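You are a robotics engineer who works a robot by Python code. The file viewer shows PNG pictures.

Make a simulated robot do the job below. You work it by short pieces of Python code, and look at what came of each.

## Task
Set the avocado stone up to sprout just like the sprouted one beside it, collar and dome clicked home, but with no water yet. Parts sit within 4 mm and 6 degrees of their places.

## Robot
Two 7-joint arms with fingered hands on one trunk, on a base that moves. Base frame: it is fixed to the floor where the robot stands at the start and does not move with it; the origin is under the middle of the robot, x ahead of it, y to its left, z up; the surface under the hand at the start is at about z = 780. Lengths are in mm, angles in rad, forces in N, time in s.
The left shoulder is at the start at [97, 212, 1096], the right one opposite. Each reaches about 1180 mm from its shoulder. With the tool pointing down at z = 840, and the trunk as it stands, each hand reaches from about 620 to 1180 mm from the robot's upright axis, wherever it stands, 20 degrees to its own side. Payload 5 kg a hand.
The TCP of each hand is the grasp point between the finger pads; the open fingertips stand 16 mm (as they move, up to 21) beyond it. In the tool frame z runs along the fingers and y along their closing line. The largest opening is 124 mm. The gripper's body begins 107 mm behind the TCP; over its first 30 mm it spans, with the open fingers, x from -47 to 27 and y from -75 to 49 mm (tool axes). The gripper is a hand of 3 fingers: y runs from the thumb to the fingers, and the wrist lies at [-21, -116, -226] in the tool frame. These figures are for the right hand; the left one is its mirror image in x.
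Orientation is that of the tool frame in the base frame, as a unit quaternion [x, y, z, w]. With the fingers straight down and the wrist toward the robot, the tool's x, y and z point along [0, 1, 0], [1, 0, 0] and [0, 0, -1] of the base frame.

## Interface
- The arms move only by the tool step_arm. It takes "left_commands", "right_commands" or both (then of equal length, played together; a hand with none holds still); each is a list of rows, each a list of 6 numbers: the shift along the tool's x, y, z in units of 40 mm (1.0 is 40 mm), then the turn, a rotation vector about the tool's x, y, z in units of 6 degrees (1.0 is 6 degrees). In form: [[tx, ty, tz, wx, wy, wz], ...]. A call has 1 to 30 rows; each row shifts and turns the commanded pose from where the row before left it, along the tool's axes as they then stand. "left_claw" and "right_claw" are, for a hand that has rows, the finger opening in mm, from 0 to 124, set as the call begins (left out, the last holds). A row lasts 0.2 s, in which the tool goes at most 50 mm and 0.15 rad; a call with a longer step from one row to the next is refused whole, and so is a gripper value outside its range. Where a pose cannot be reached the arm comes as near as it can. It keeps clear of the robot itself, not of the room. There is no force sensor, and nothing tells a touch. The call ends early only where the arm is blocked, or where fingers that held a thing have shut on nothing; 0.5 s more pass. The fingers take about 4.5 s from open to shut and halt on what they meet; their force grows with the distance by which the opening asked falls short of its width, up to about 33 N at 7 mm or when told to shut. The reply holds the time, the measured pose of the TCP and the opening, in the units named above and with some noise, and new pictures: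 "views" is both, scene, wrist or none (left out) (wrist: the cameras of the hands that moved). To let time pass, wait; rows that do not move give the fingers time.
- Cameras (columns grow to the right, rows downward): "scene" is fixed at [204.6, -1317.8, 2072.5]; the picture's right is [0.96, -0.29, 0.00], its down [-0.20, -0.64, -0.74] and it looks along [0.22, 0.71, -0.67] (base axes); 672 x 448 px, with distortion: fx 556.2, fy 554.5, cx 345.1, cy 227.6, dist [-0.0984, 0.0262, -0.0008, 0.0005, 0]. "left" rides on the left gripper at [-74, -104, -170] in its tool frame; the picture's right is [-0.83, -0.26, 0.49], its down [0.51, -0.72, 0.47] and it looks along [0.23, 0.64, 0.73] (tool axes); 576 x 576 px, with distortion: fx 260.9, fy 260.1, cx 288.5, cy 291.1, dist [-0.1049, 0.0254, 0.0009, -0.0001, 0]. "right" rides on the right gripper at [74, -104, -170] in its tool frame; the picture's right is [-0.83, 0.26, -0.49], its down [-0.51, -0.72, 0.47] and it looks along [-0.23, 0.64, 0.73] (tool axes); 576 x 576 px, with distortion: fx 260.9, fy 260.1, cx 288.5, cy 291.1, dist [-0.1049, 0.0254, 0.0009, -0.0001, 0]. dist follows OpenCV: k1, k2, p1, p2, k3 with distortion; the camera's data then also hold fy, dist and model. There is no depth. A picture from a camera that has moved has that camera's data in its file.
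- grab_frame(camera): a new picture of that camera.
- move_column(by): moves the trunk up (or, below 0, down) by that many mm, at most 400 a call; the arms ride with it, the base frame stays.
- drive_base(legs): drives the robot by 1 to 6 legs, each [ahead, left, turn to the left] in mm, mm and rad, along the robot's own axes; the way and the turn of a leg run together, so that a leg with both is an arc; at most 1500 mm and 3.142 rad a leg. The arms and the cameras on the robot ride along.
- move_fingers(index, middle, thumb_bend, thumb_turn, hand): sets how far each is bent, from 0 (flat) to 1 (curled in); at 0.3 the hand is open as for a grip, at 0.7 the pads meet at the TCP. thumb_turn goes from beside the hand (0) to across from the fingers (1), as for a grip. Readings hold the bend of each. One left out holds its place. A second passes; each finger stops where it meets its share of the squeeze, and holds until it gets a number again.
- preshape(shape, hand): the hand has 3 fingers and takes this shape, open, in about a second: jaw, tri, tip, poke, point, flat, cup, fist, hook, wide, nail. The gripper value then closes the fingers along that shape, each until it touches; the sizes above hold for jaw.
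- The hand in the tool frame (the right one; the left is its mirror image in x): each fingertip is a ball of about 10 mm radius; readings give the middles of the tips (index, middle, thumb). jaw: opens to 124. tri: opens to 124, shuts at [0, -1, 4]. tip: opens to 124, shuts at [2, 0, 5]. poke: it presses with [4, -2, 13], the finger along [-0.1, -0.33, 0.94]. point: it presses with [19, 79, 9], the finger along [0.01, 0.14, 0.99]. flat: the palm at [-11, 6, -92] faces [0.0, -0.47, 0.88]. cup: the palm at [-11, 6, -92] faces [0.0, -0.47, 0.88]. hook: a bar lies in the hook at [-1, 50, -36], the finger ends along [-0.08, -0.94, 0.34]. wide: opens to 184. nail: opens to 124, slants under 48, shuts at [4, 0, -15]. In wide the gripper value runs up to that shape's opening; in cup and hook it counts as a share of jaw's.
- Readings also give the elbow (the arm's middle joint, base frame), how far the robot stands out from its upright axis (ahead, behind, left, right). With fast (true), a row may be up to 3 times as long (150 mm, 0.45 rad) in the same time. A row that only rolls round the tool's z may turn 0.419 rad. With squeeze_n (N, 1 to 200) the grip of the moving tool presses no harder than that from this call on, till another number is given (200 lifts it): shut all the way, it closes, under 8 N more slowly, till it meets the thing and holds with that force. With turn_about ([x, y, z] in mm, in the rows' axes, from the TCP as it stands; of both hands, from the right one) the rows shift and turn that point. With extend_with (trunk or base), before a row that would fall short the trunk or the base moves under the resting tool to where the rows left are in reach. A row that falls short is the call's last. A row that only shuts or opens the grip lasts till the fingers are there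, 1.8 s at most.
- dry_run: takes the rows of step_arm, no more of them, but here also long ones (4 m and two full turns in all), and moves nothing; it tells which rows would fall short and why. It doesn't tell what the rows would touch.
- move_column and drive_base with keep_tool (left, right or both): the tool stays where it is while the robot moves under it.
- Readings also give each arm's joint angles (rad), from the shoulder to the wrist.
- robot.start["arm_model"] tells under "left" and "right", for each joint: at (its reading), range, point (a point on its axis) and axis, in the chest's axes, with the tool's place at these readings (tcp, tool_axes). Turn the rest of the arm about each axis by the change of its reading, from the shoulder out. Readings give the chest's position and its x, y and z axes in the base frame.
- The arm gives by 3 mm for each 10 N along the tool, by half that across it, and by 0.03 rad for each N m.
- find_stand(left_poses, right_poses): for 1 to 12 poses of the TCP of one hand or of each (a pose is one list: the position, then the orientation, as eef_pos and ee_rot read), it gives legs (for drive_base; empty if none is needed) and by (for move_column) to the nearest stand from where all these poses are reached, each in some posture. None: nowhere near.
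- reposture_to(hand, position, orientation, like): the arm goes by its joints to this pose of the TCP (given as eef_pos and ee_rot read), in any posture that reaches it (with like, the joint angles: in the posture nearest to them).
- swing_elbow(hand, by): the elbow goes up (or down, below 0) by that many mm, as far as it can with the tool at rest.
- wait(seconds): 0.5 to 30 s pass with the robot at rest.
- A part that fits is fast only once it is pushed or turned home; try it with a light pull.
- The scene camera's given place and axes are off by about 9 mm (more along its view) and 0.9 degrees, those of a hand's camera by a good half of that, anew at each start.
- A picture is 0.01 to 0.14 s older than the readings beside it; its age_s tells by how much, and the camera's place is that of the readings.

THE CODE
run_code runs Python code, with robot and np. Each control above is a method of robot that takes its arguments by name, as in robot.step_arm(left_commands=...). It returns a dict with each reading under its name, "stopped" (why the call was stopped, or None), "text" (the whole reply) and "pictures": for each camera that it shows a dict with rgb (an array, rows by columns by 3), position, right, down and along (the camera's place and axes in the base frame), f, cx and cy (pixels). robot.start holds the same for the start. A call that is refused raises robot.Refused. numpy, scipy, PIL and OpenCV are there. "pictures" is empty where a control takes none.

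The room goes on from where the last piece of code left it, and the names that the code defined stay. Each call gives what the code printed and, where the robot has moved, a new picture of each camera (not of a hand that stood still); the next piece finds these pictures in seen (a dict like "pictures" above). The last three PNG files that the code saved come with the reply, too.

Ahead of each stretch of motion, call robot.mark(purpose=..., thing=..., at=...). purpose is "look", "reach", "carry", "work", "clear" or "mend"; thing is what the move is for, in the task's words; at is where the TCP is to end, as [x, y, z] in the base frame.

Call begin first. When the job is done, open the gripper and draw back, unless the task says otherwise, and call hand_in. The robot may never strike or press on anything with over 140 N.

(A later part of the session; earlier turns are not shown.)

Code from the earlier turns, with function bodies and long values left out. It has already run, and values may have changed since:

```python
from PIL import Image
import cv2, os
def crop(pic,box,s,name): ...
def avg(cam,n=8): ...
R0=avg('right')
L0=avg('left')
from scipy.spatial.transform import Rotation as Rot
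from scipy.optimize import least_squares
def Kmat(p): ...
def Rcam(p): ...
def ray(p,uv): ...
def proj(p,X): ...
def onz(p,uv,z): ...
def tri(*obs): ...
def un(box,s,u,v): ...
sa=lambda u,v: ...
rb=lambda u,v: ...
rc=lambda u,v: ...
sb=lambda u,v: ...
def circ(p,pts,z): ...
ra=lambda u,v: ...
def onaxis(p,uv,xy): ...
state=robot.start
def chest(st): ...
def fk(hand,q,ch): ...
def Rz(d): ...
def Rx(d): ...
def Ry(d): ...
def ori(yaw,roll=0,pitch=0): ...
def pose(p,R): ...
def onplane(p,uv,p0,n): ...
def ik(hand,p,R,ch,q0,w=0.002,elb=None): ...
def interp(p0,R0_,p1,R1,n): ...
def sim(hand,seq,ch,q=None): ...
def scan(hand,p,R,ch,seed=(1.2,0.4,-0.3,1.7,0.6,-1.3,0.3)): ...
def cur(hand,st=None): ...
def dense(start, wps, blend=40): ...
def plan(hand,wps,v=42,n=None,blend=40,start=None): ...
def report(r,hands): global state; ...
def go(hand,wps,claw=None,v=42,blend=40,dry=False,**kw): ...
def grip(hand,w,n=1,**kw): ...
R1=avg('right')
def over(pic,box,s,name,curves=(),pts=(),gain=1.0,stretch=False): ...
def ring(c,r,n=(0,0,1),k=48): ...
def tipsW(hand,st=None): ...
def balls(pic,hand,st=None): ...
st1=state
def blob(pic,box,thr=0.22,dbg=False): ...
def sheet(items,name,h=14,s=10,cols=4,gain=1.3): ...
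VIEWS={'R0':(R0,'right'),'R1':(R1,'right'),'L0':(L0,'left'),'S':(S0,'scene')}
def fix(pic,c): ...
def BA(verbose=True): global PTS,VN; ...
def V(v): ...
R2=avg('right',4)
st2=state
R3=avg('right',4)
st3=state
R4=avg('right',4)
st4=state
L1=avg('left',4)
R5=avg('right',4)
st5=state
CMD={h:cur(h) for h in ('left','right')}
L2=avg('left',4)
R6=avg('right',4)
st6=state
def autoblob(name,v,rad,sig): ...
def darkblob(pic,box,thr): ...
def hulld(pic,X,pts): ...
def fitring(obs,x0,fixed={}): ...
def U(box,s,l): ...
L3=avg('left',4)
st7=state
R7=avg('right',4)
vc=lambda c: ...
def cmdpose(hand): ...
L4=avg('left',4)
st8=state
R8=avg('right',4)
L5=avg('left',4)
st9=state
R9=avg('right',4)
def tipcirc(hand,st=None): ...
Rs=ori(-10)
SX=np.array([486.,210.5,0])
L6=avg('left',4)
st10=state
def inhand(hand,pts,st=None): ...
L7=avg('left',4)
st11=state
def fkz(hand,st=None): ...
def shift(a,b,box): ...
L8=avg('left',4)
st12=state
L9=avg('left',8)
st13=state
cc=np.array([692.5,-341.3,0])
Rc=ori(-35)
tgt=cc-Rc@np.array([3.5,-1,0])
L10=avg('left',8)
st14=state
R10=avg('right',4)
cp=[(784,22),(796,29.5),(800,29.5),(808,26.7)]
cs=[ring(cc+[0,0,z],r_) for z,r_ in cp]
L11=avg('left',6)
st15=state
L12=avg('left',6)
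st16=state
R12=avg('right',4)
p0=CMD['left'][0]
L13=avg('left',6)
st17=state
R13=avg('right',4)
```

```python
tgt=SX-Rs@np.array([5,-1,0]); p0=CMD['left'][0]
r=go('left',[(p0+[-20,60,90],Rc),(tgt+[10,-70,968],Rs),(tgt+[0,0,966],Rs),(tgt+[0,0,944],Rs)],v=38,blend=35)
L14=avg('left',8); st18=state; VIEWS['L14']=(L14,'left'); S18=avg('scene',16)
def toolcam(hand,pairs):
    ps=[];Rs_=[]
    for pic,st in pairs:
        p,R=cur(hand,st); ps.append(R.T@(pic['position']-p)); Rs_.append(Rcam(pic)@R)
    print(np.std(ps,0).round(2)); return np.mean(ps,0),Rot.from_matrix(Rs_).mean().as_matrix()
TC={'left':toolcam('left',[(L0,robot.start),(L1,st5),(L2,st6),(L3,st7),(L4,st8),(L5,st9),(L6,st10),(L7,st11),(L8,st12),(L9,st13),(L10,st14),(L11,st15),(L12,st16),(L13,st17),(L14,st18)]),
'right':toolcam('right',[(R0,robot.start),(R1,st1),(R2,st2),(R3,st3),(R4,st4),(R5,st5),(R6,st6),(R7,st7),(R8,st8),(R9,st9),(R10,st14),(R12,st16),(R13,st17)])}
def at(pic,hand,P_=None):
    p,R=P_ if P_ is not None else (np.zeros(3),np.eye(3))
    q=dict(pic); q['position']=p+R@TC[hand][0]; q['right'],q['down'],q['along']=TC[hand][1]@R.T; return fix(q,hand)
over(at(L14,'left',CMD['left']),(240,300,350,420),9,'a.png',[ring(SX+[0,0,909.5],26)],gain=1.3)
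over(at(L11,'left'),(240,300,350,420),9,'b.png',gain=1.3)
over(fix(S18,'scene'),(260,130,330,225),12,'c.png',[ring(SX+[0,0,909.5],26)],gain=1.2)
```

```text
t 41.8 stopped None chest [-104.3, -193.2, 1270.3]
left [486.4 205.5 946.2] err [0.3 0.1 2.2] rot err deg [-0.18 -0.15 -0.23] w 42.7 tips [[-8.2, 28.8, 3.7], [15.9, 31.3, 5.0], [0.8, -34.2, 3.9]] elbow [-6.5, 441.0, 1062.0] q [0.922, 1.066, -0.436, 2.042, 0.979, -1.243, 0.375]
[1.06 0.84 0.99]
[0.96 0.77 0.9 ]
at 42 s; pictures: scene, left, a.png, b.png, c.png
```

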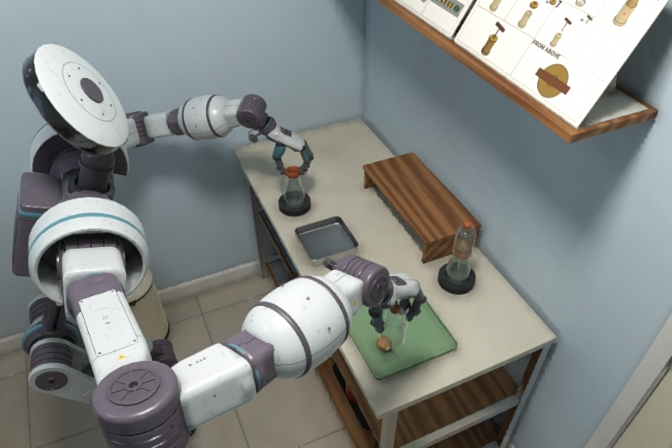

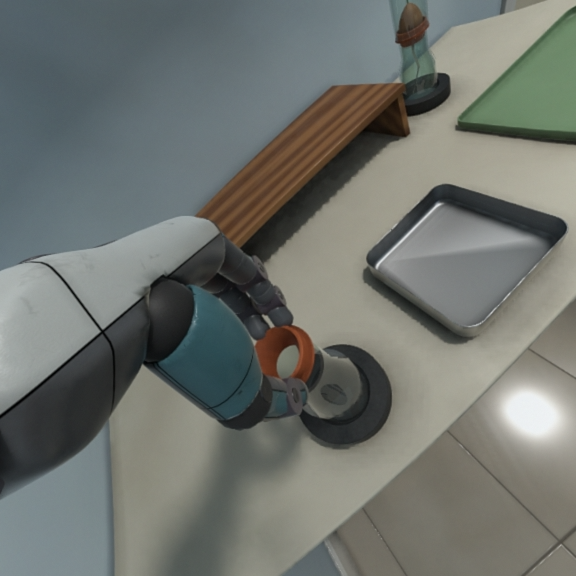

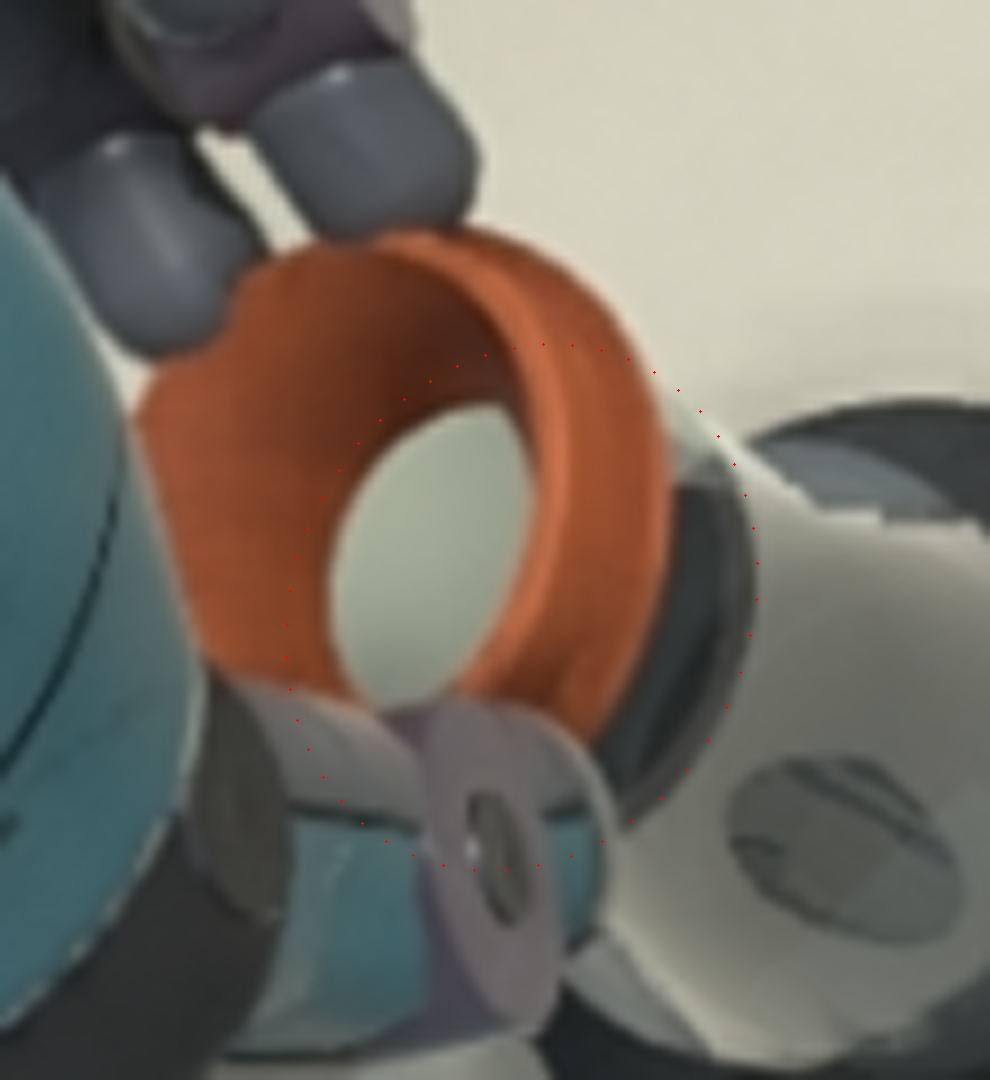

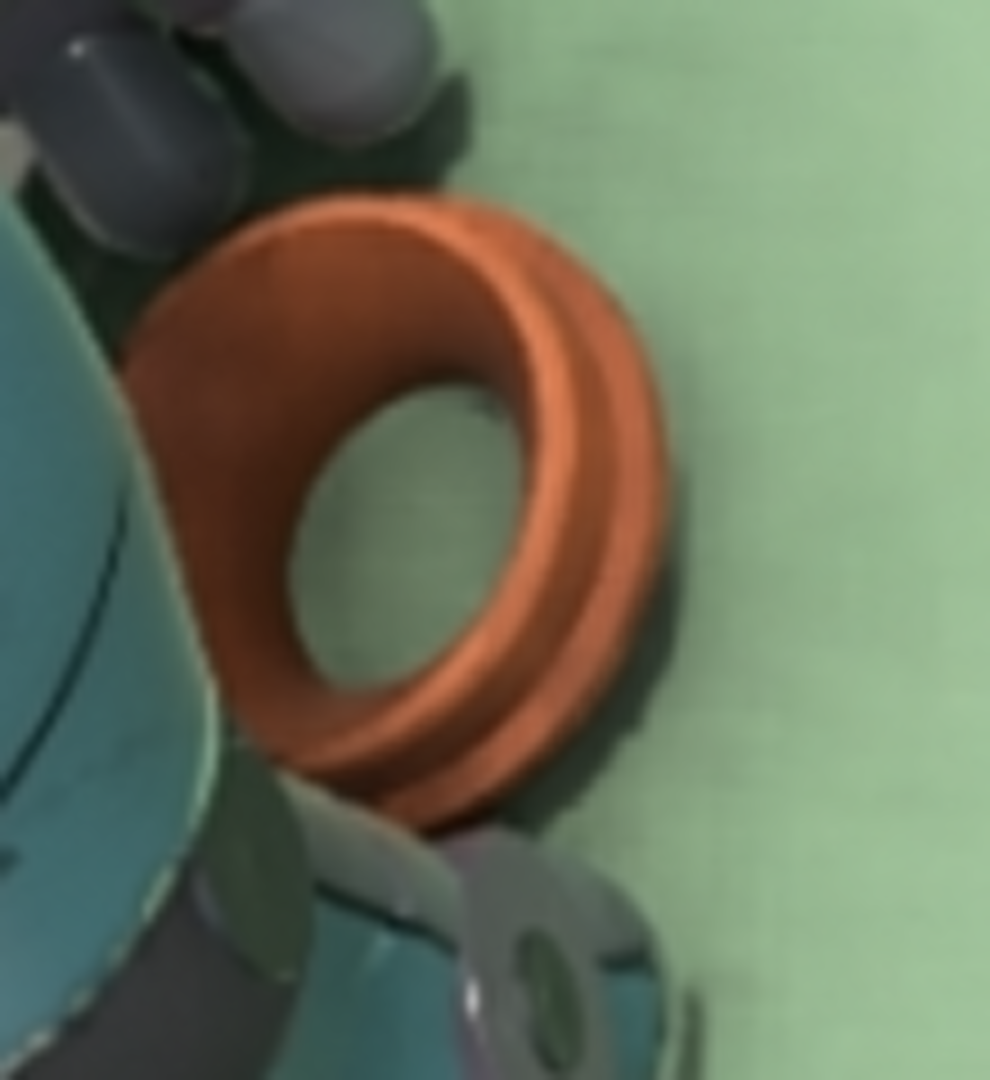

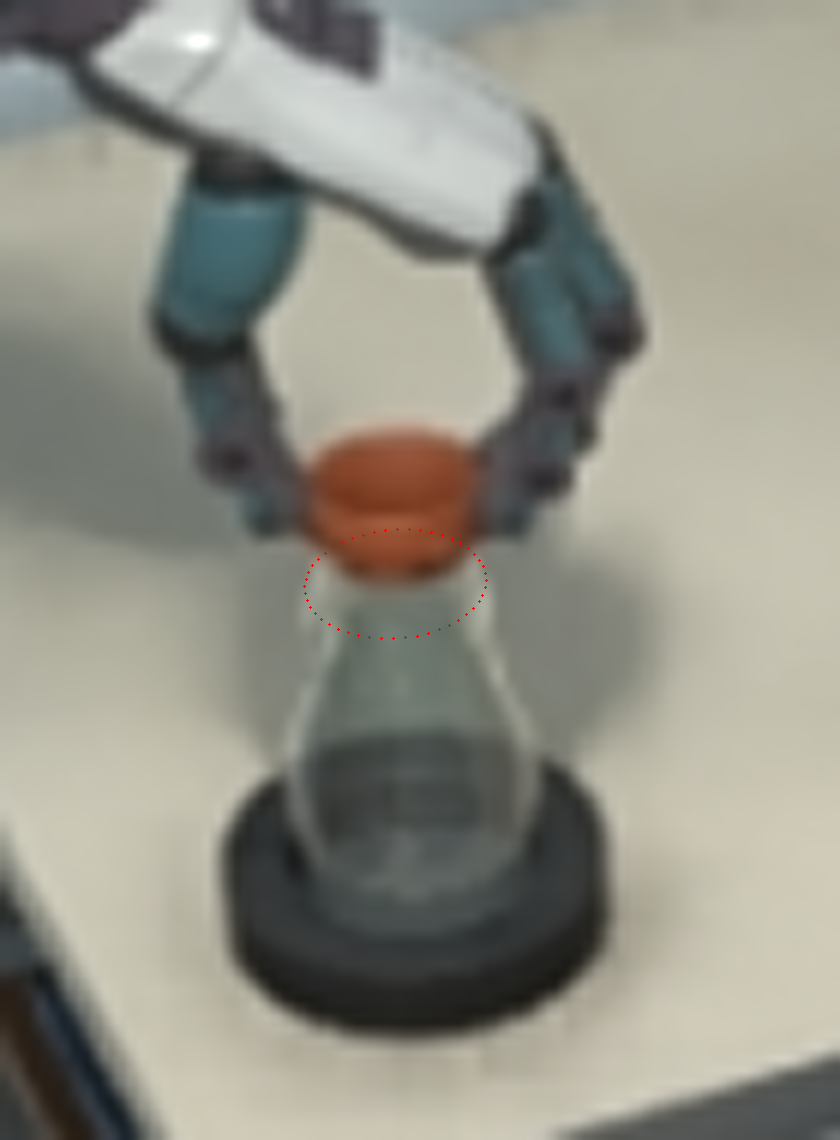

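```python
B=(240,300)
e11={'in':U(B,9,[(380,222),(440,242),(495,295),(528,370),(535,460),(515,555),(470,640),(410,700),(340,738)]),
'top':U(B,9,[(125,345),(170,280),(230,232),(300,200),(360,190),(555,335),(578,420),(570,520),(535,610),(470,695),(400,750)]),
'fl':U(B,9,[(530,222),(600,285),(650,380),(668,480),(650,590),(600,690),(530,770),(450,825)]),
'ho':U(B,9,[(460,383),(400,397),(340,440),(300,510),(288,580),(305,650)])}
e14={'in':U(B,9,[(410,258),(470,295),(515,360),(536,450),(530,530),(505,615),(468,680)]),
'top':U(B,9,[(137,410),(290,252),(545,360),(570,450),(562,540),(535,625)]),
'fl':U(B,9,[(540,248),(605,300),(652,385),(672,490),(658,600),(615,705)]),
'ho':U(B,9,[(480,403),(430,415),(375,458),(340,520),(328,590),(345,668)])}
T11=at(L11,'left'); T14=at(L14,'left')
def colrings(c,n,d): # d: r_in,r_top,r_fl,h_fl,r_hole,h_hole ; c top centre, n pointing to the plug
    n=np.array(n,float);n/=np.linalg.norm(n);c=np.array(c)
    return {'in':ring(c,d[0],n,120),'top':ring(c,d[1],n,120),'fl':np.vstack([ring(c+n*d[3],d[2],n,120),ring(c+n*(d[3]+2),d[2],n,120)]),'ho':ring(c+n*d[5],d[4],n,120)}
def cres(pic,e,rg): return np.concatenate([hulld(pic,rg[k],np.array(e[k])) for k in e])
f=least_squares(lambda a:np.concatenate([cres(T11,e11,colrings((a[0],a[1],-2.5),(0,0,1),a[2:]))]),[3,-1,24,26.7,29.5,9,16,24]); dcol=f.x[2:]; print(f.x.round(1),f.fun.std())
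def fitcol(pic,e):
    f=least_squares(lambda a:cres(pic,e,colrings(a[:3],(a[3],a[4],1),dcol)),[4,-1,2,0,0]); n=np.array([*f.x[3:],1]);n/=np.linalg.norm(n)
    print('top',f.x[:3].round(1),'tilt',np.degrees(f.x[3:]).round(1),'res',f.fun.std().round(2),'sd',(np.sqrt(np.diag(np.linalg.inv(f.jac.T@f.jac)))*0.3).round(3)); return f.x[:3],n
ct,nt=fitcol(T14,e14)
print('plug end',ct+nt*24)
rim9=U((250,300),6,[(163,430),(185,345),(240,280),(330,248),(400,268),(468,390),(450,490),(400,555),(330,588),(190,535)])
print(fitring([(at(L9,'left',(np.array([487.8,206.3,950]),Rs)),rim9)],[486,210,909,26],{2:909}))
rim14=U(B,9,[(740,490),(757,570),(745,660),(700,755),(635,825)])
print(fitring([(at(L14,'left',CMD['left']),rim14)],[486,210,909,26],{2:909,3:25.7}))
over(T14,(240,300,350,420),9,'a.png',list(colrings(ct,nt,dcol).values()),gain=1.3)
```

```text
[ 5.5  0.1 23.3 26.7 29.7  8.8 15.9 22.5] 0.3226167158073186
top [ 7.7 -0.3  3.2] tilt [-6.5  0.3] res 0.36 sd [0.334 0.574 0.948 0.006 0.006]
plug end [ 4.99426059 -0.12936643 27.05621042]
(array([486.3, 210.7, 909. ,  25.8]), 0.21)
(array([485.6, 210.8, 909. ,  25.7]), 0.08)
at 42 s; pictures: a.png
```

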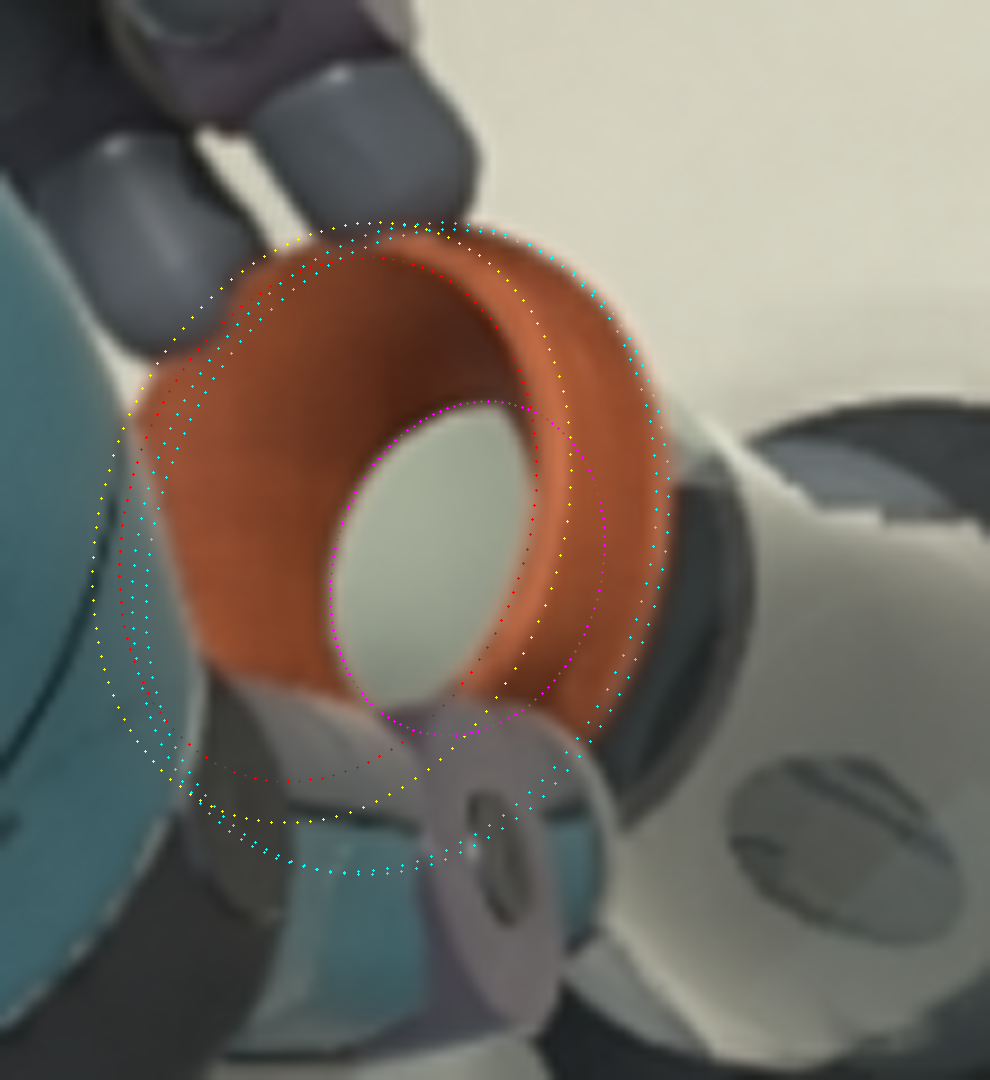

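```python
def align(R,n_tool,n_w):
    a=R@n_tool; ax=np.cross(a,n_w); return Rot.from_rotvec(ax/np.linalg.norm(ax)*np.arccos(np.clip(a@n_w,-1,1))).as_matrix()@R
Rp=align(Rs,nt,np.array([0,0,-1.])); VX=np.array([486.0,210.7,0])
ptop=lambda z:VX+[0,0,z]-Rp@ct
r=go('left',[(ptop(937),Rp),(ptop(922),Rp)],v=11,blend=5)
L15=avg('left',6); st19=state; S19=avg('scene',16)
def colW(z,xy=None):
    xy=VX if xy is None else xy
    return [c[::3] for c in colrings(xy+[0,0,z],(0,0,-1),dcol).values()]
over(at(L15,'left'),(240,300,350,420),9,'a.png',[c[::2] for c in colrings(ct,nt,dcol).values()],gain=1.3)
over(fix(S19,'scene'),(260,130,330,225),12,'c.png',colW(921)[1:3],gain=1.2)
print(inhand('left',ct))
```

```text
t 43.4 stopped None chest [-104.2, -193.1, 1270.3]
left [485.2 203.4 925.8] err [0.3 0.6 1.5] rot err deg [-0.24 -0.15 -0.16] w 42.7 tips [[-8.2, 28.8, 3.7], [15.9, 31.3, 5.0], [0.1, -33.1, 3.1]] elbow [-1.4, 438.1, 1052.5] q [0.925, 1.045, -0.492, 2.077, 0.833, -1.281, 0.396]
[486.33828552 211.32220925 923.44869289]
at 43 s; pictures: scene, left, a.png, c.png
```

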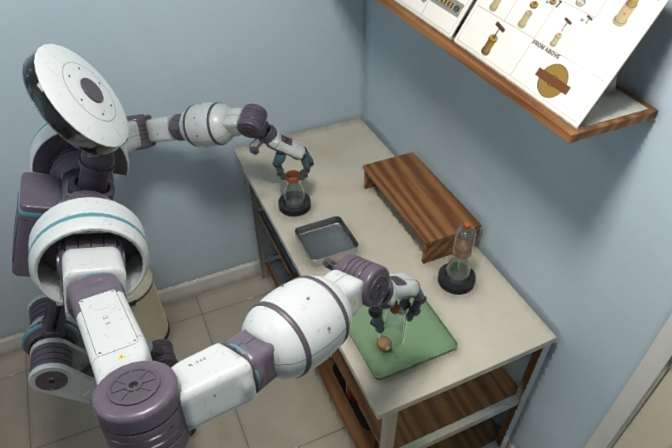

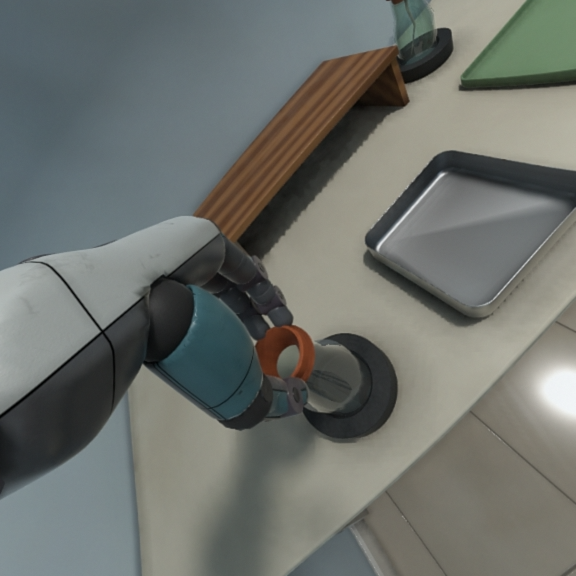

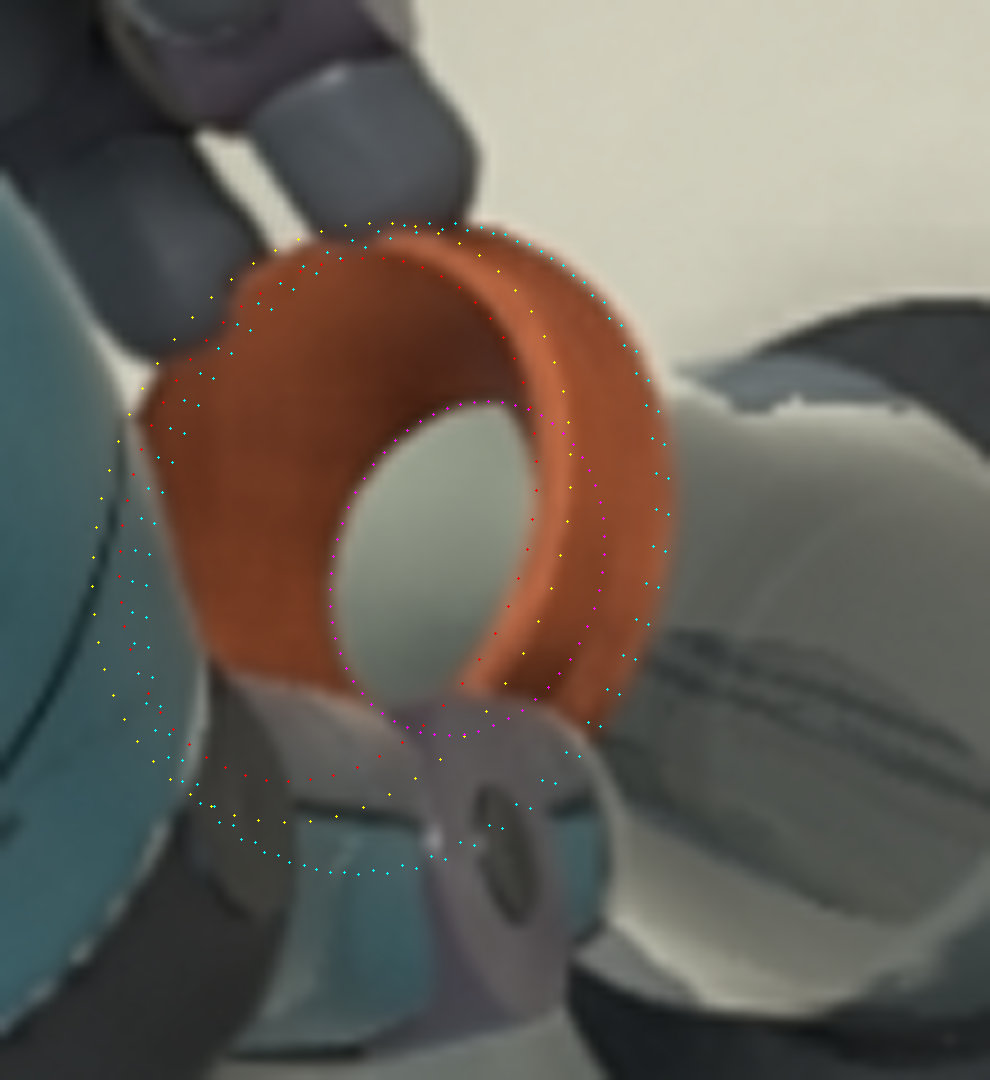

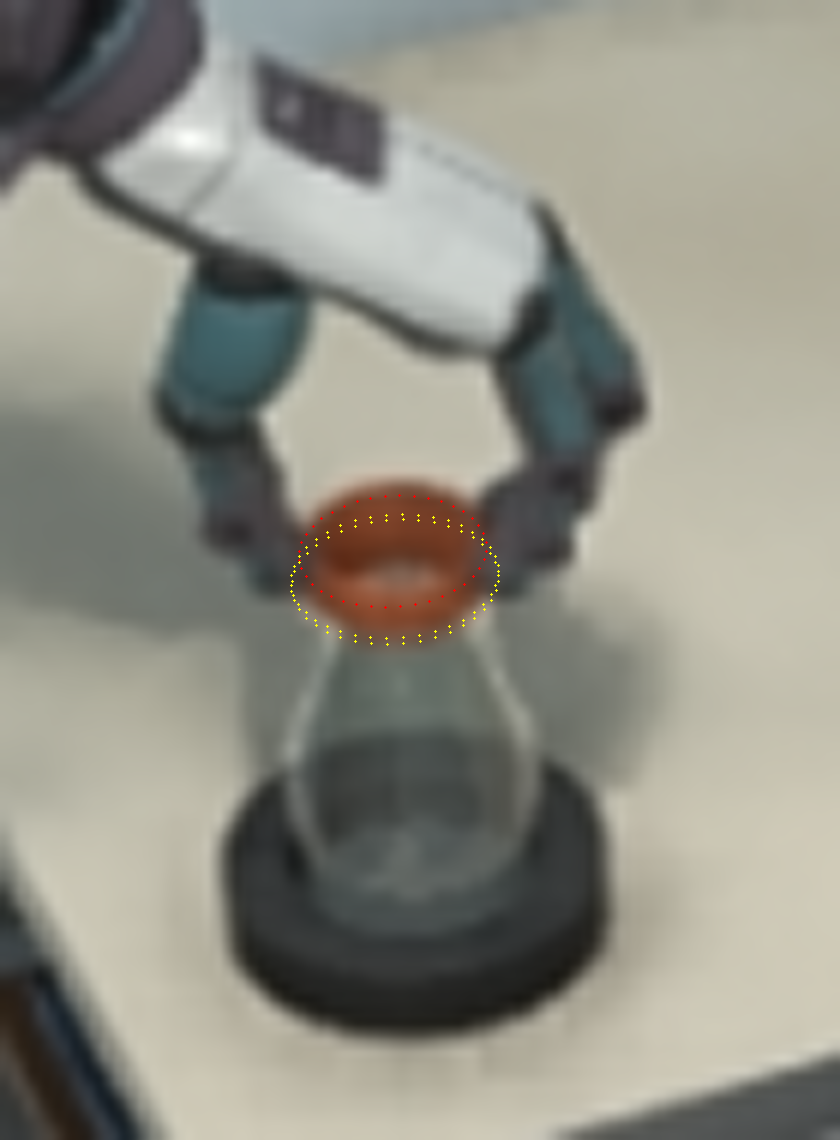

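```python
robot.mark(purpose='work',thing='collar',at=list(ptop(921)))
Sp=S19
for z in (917,911):
    r=go('left',[(ptop(z),Rp)],v=8,squeeze_n=30); Sn=avg('scene',12)
    print(z,inhand('left',ct).round(1),fkz('left'),'hand',shift(S19,Sn,(268,130,315,165)),'collar',shift(S19,Sn,(287,168,300,186)))
L16=avg('left',6); st20=state; S20=Sn
over(at(L16,'left'),(240,300,350,420),9,'a.png',[c[::2] for c in colrings(ct,nt,dcol).values()],gain=1.3)
over(fix(S20,'scene'),(260,130,330,225),12,'c.png',colW(921)[1:3],gain=1.2)
```

```text
t 44.4 stopped None chest [-103.5, -193.7, 1270.2]
left [485.4 203.  924.1] err [0.5 0.2 4.8] rot err deg [-0.03 -0.58  0.05] w 40.0 tips [[-8.6, 28.1, 3.7], [15.9, 31.3, 5.0], [-0.2, -33.6, 3.6]] elbow [-0.0, 435.3, 1047.3] q [0.92, 1.044, -0.494, 2.077, 0.82, -1.276, 0.401]
917 [486.5 210.9 921.8] [486.1 203.4 923. ] hand (array([-0.13,  0.52]), 0.997) collar (array([0.12, 0.33]), 0.995)
t 45.1 stopped None chest [-105.5, -194.5, 1270.3]
left [485.3 203.4 923.7] err [ 0.4  0.6 10.4] rot err deg [ 0.12 -0.76  0.04] w 39.9 tips [[-8.6, 28.1, 3.7], [15.9, 31.3, 5.0], [-0.2, -33.6, 3.6]] elbow [-2.9, 435.0, 1049.2] q [0.918, 1.042, -0.492, 2.075, 0.817, -1.272, 0.4]
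911 [486.4 211.3 921.4] [485.8 203.  923.7] hand (array([-0.17,  0.67]), 0.996) collar (array([0.11, 0.31]), 0.994)
at 45 s; pictures: scene, a.png, c.png
```

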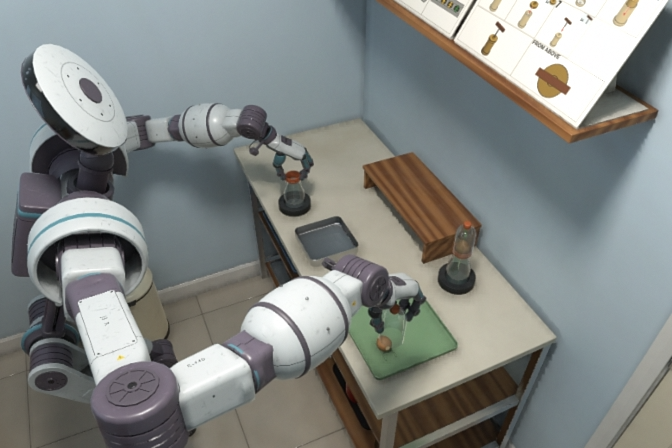

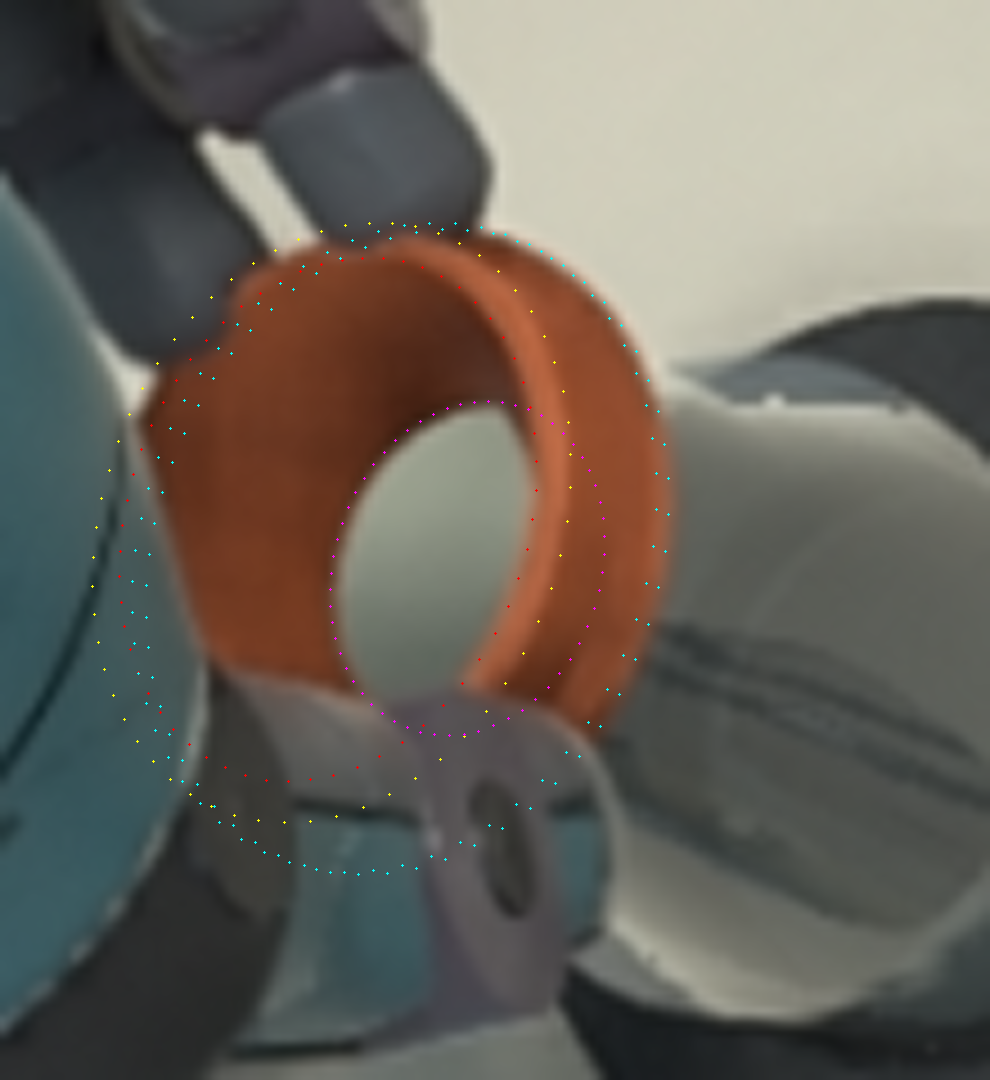

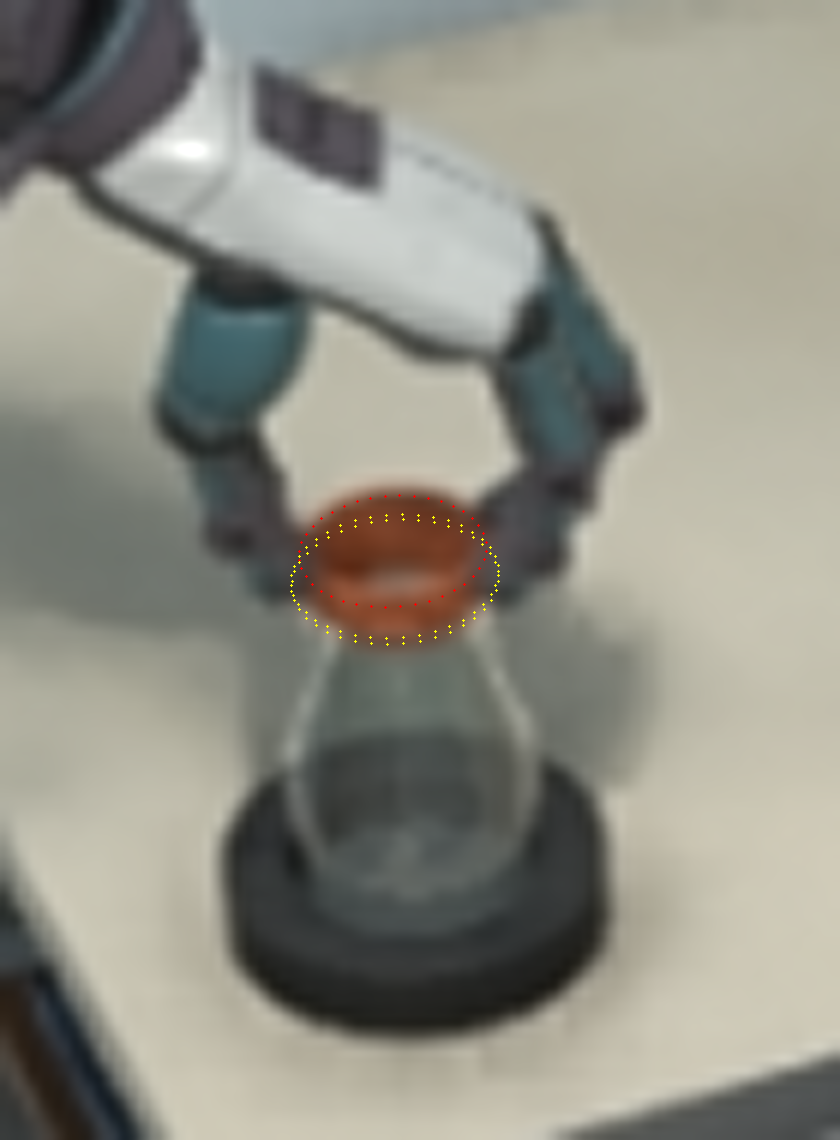

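```python
r=go('left',[(ptop(926),Rp)],v=8); S21=avg('scene',16); L17=avg('left',6); st21=state
print(inhand('left',ct).round(1),fkz('left'),'hand',shift(S20,S21,(268,130,315,165)),'collar',shift(S20,S21,(287,168,300,186)),'vase',shift(S20,S21,(281,185,307,191)))
over(at(L16,'left'),(250,300,410,450),6,'a.png',gain=1.5)
over(at(L17,'left'),(250,300,410,450),6,'b.png',gain=1.5)
over(fix(S21,'scene'),(260,130,330,225),12,'c.png',colW(921)[1:3],gain=1.2)
```

```text
t 46.4 stopped None chest [-103.3, -193.8, 1271.3]
left [486.1 202.9 928.7] err [1.2 0.1 0.4] rot err deg [ 0.1  -0.02  0.01] w 39.9 tips [[-8.4, 29.1, 4.8], [15.9, 31.3, 5.0], [-1.3, -33.3, 4.4]] elbow [-2.4, 435.5, 1052.6] q [0.932, 1.044, -0.49, 2.077, 0.836, -1.292, 0.396]
[487.2 210.8 926.4] [485.9 203.6 930.4] hand (array([ 0.25, -1.58]), 0.993) collar (array([-0.31, -1.01]), 0.994) vase (array([-0.25, -0.91]), 0.984)
at 46 s; pictures: scene, left, a.png, b.png, c.png
```

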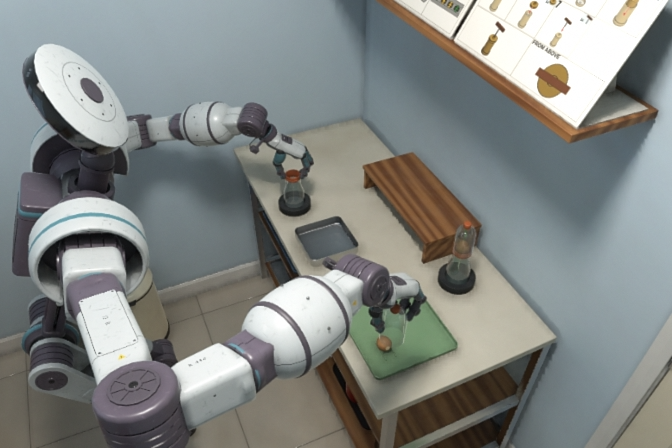

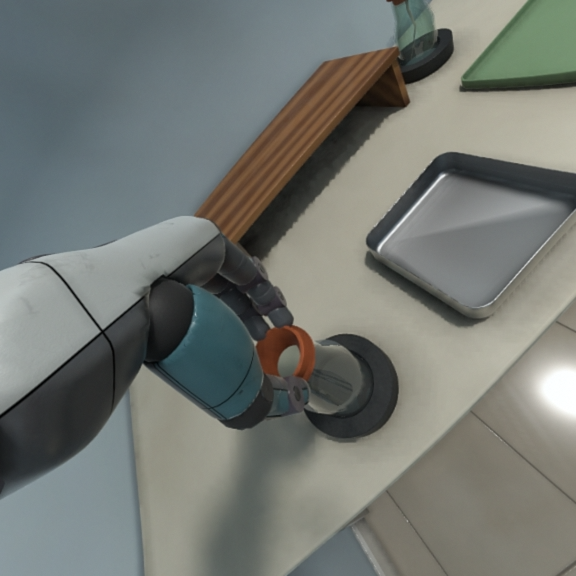

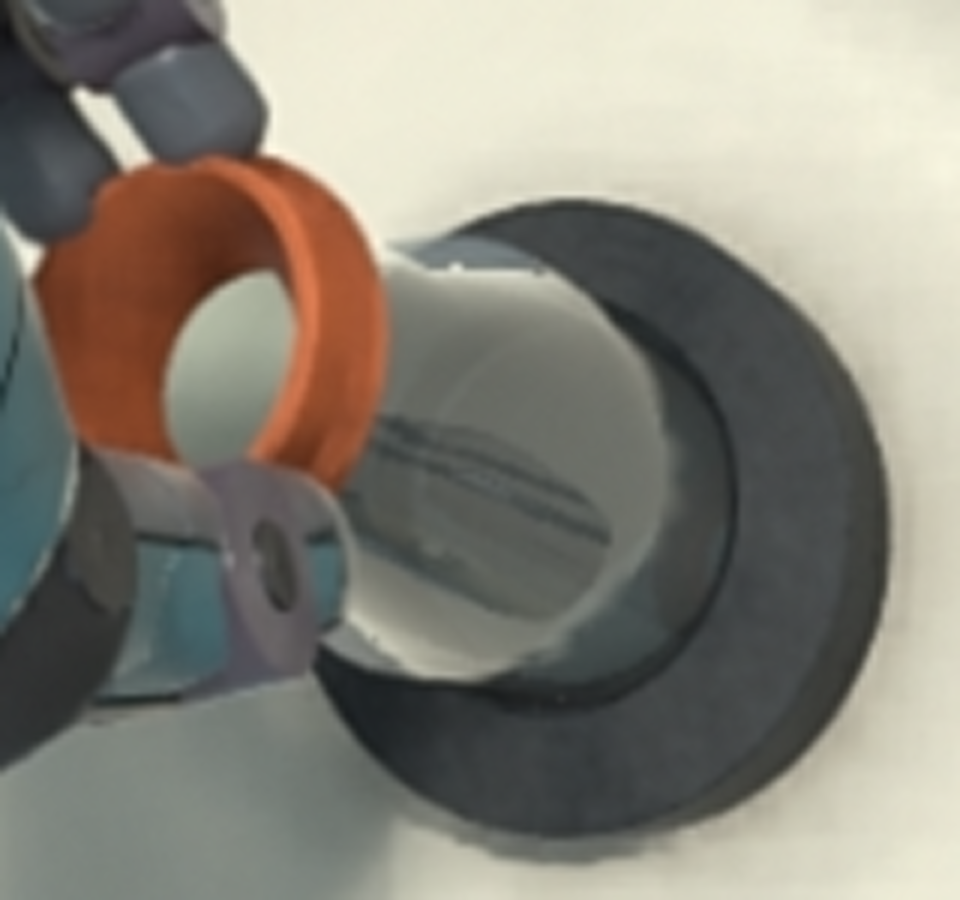

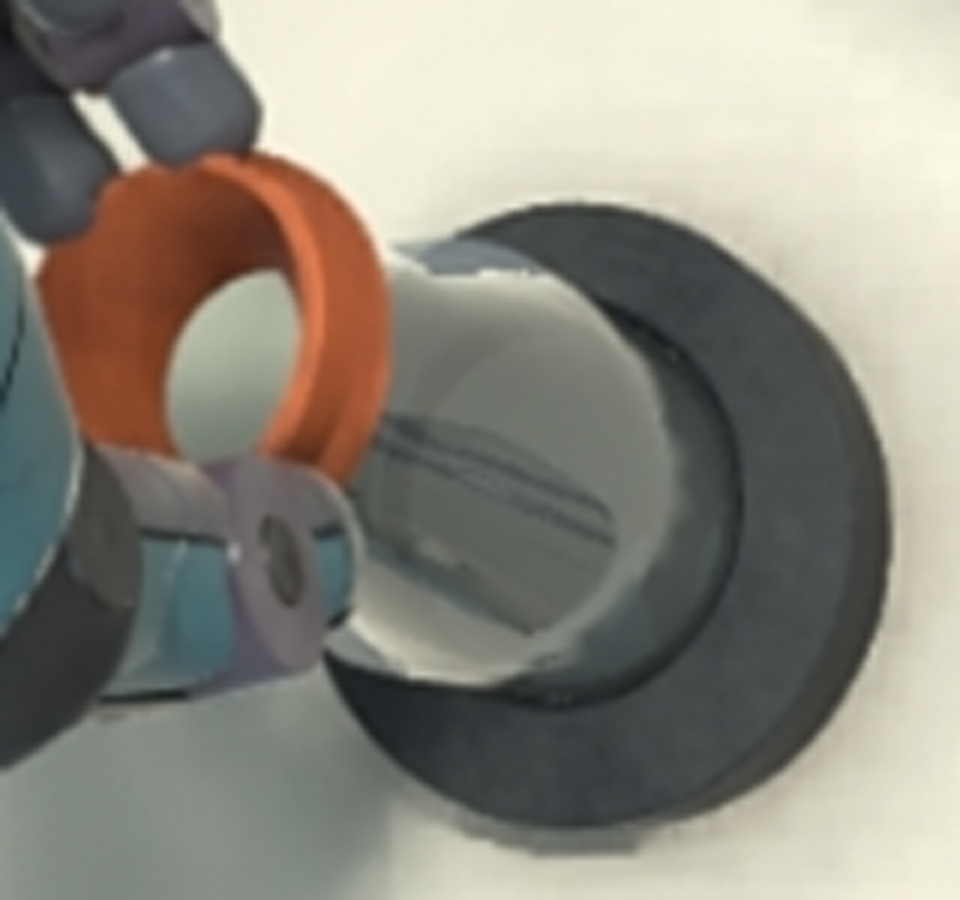

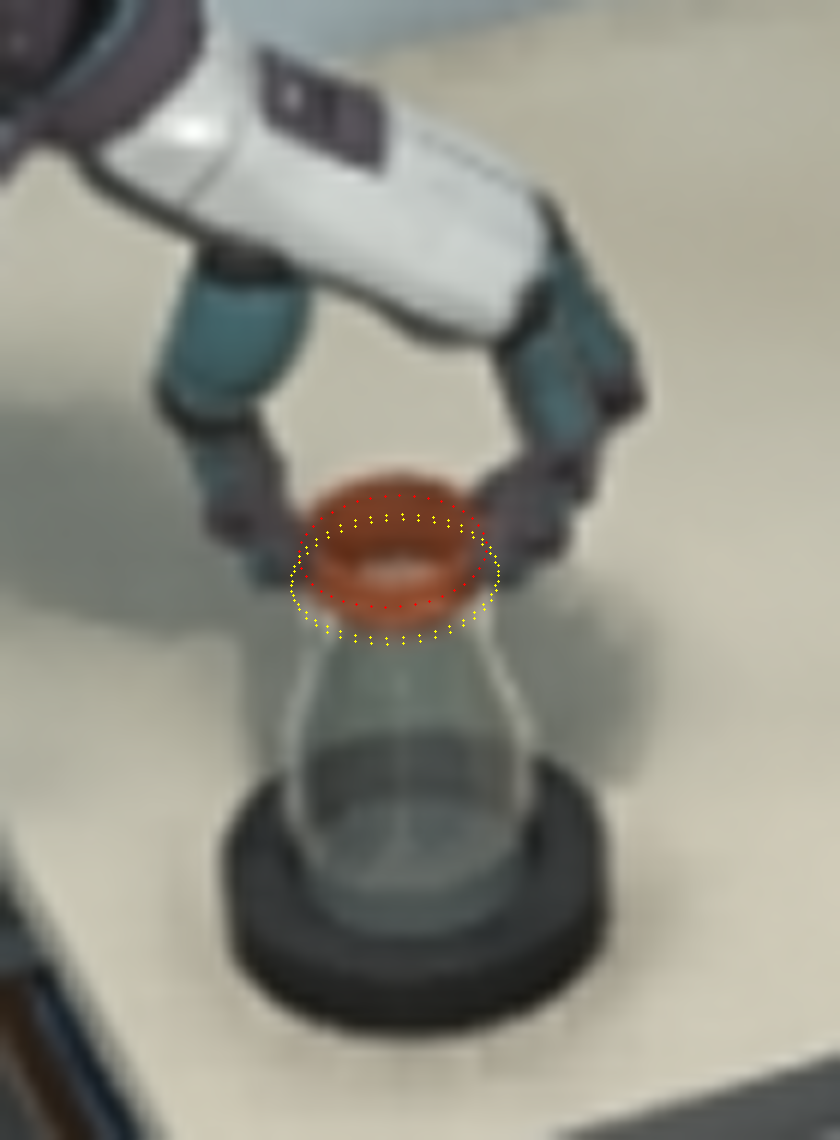

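```python
def side(pics,box,s,name,diff=True):
    A=[np.asarray(p['rgb'],float)[box[1]:box[3],box[0]:box[2]] for p in pics]
    A=[a*A[0].mean()/a.mean() for a in A]
    if diff: A.append(128+5*(A[1]-A[0]))
    Image.fromarray(np.clip(np.hstack([cv2.resize(a,None,fx=s,fy=s,interpolation=cv2.INTER_CUBIC) for a in A]),0,255).astype(np.uint8)).save(name)
side([S20,S21],(275,165,315,220),12,'a.png')
side([S19,S20],(275,165,315,220),12,'b.png')
print(shift(L16,L17,(312,336,328,347)),shift(L16,L17,(340,328,400,380)),shift(L16,L17,(275,335,312,372)))
```

```text
(array([1.22, 0.65]), 0.973) (array([0.44, 0.44]), 0.998) (array([ 0.55, -0.14]), 0.994)
at 46 s; pictures: a.png, b.png
```

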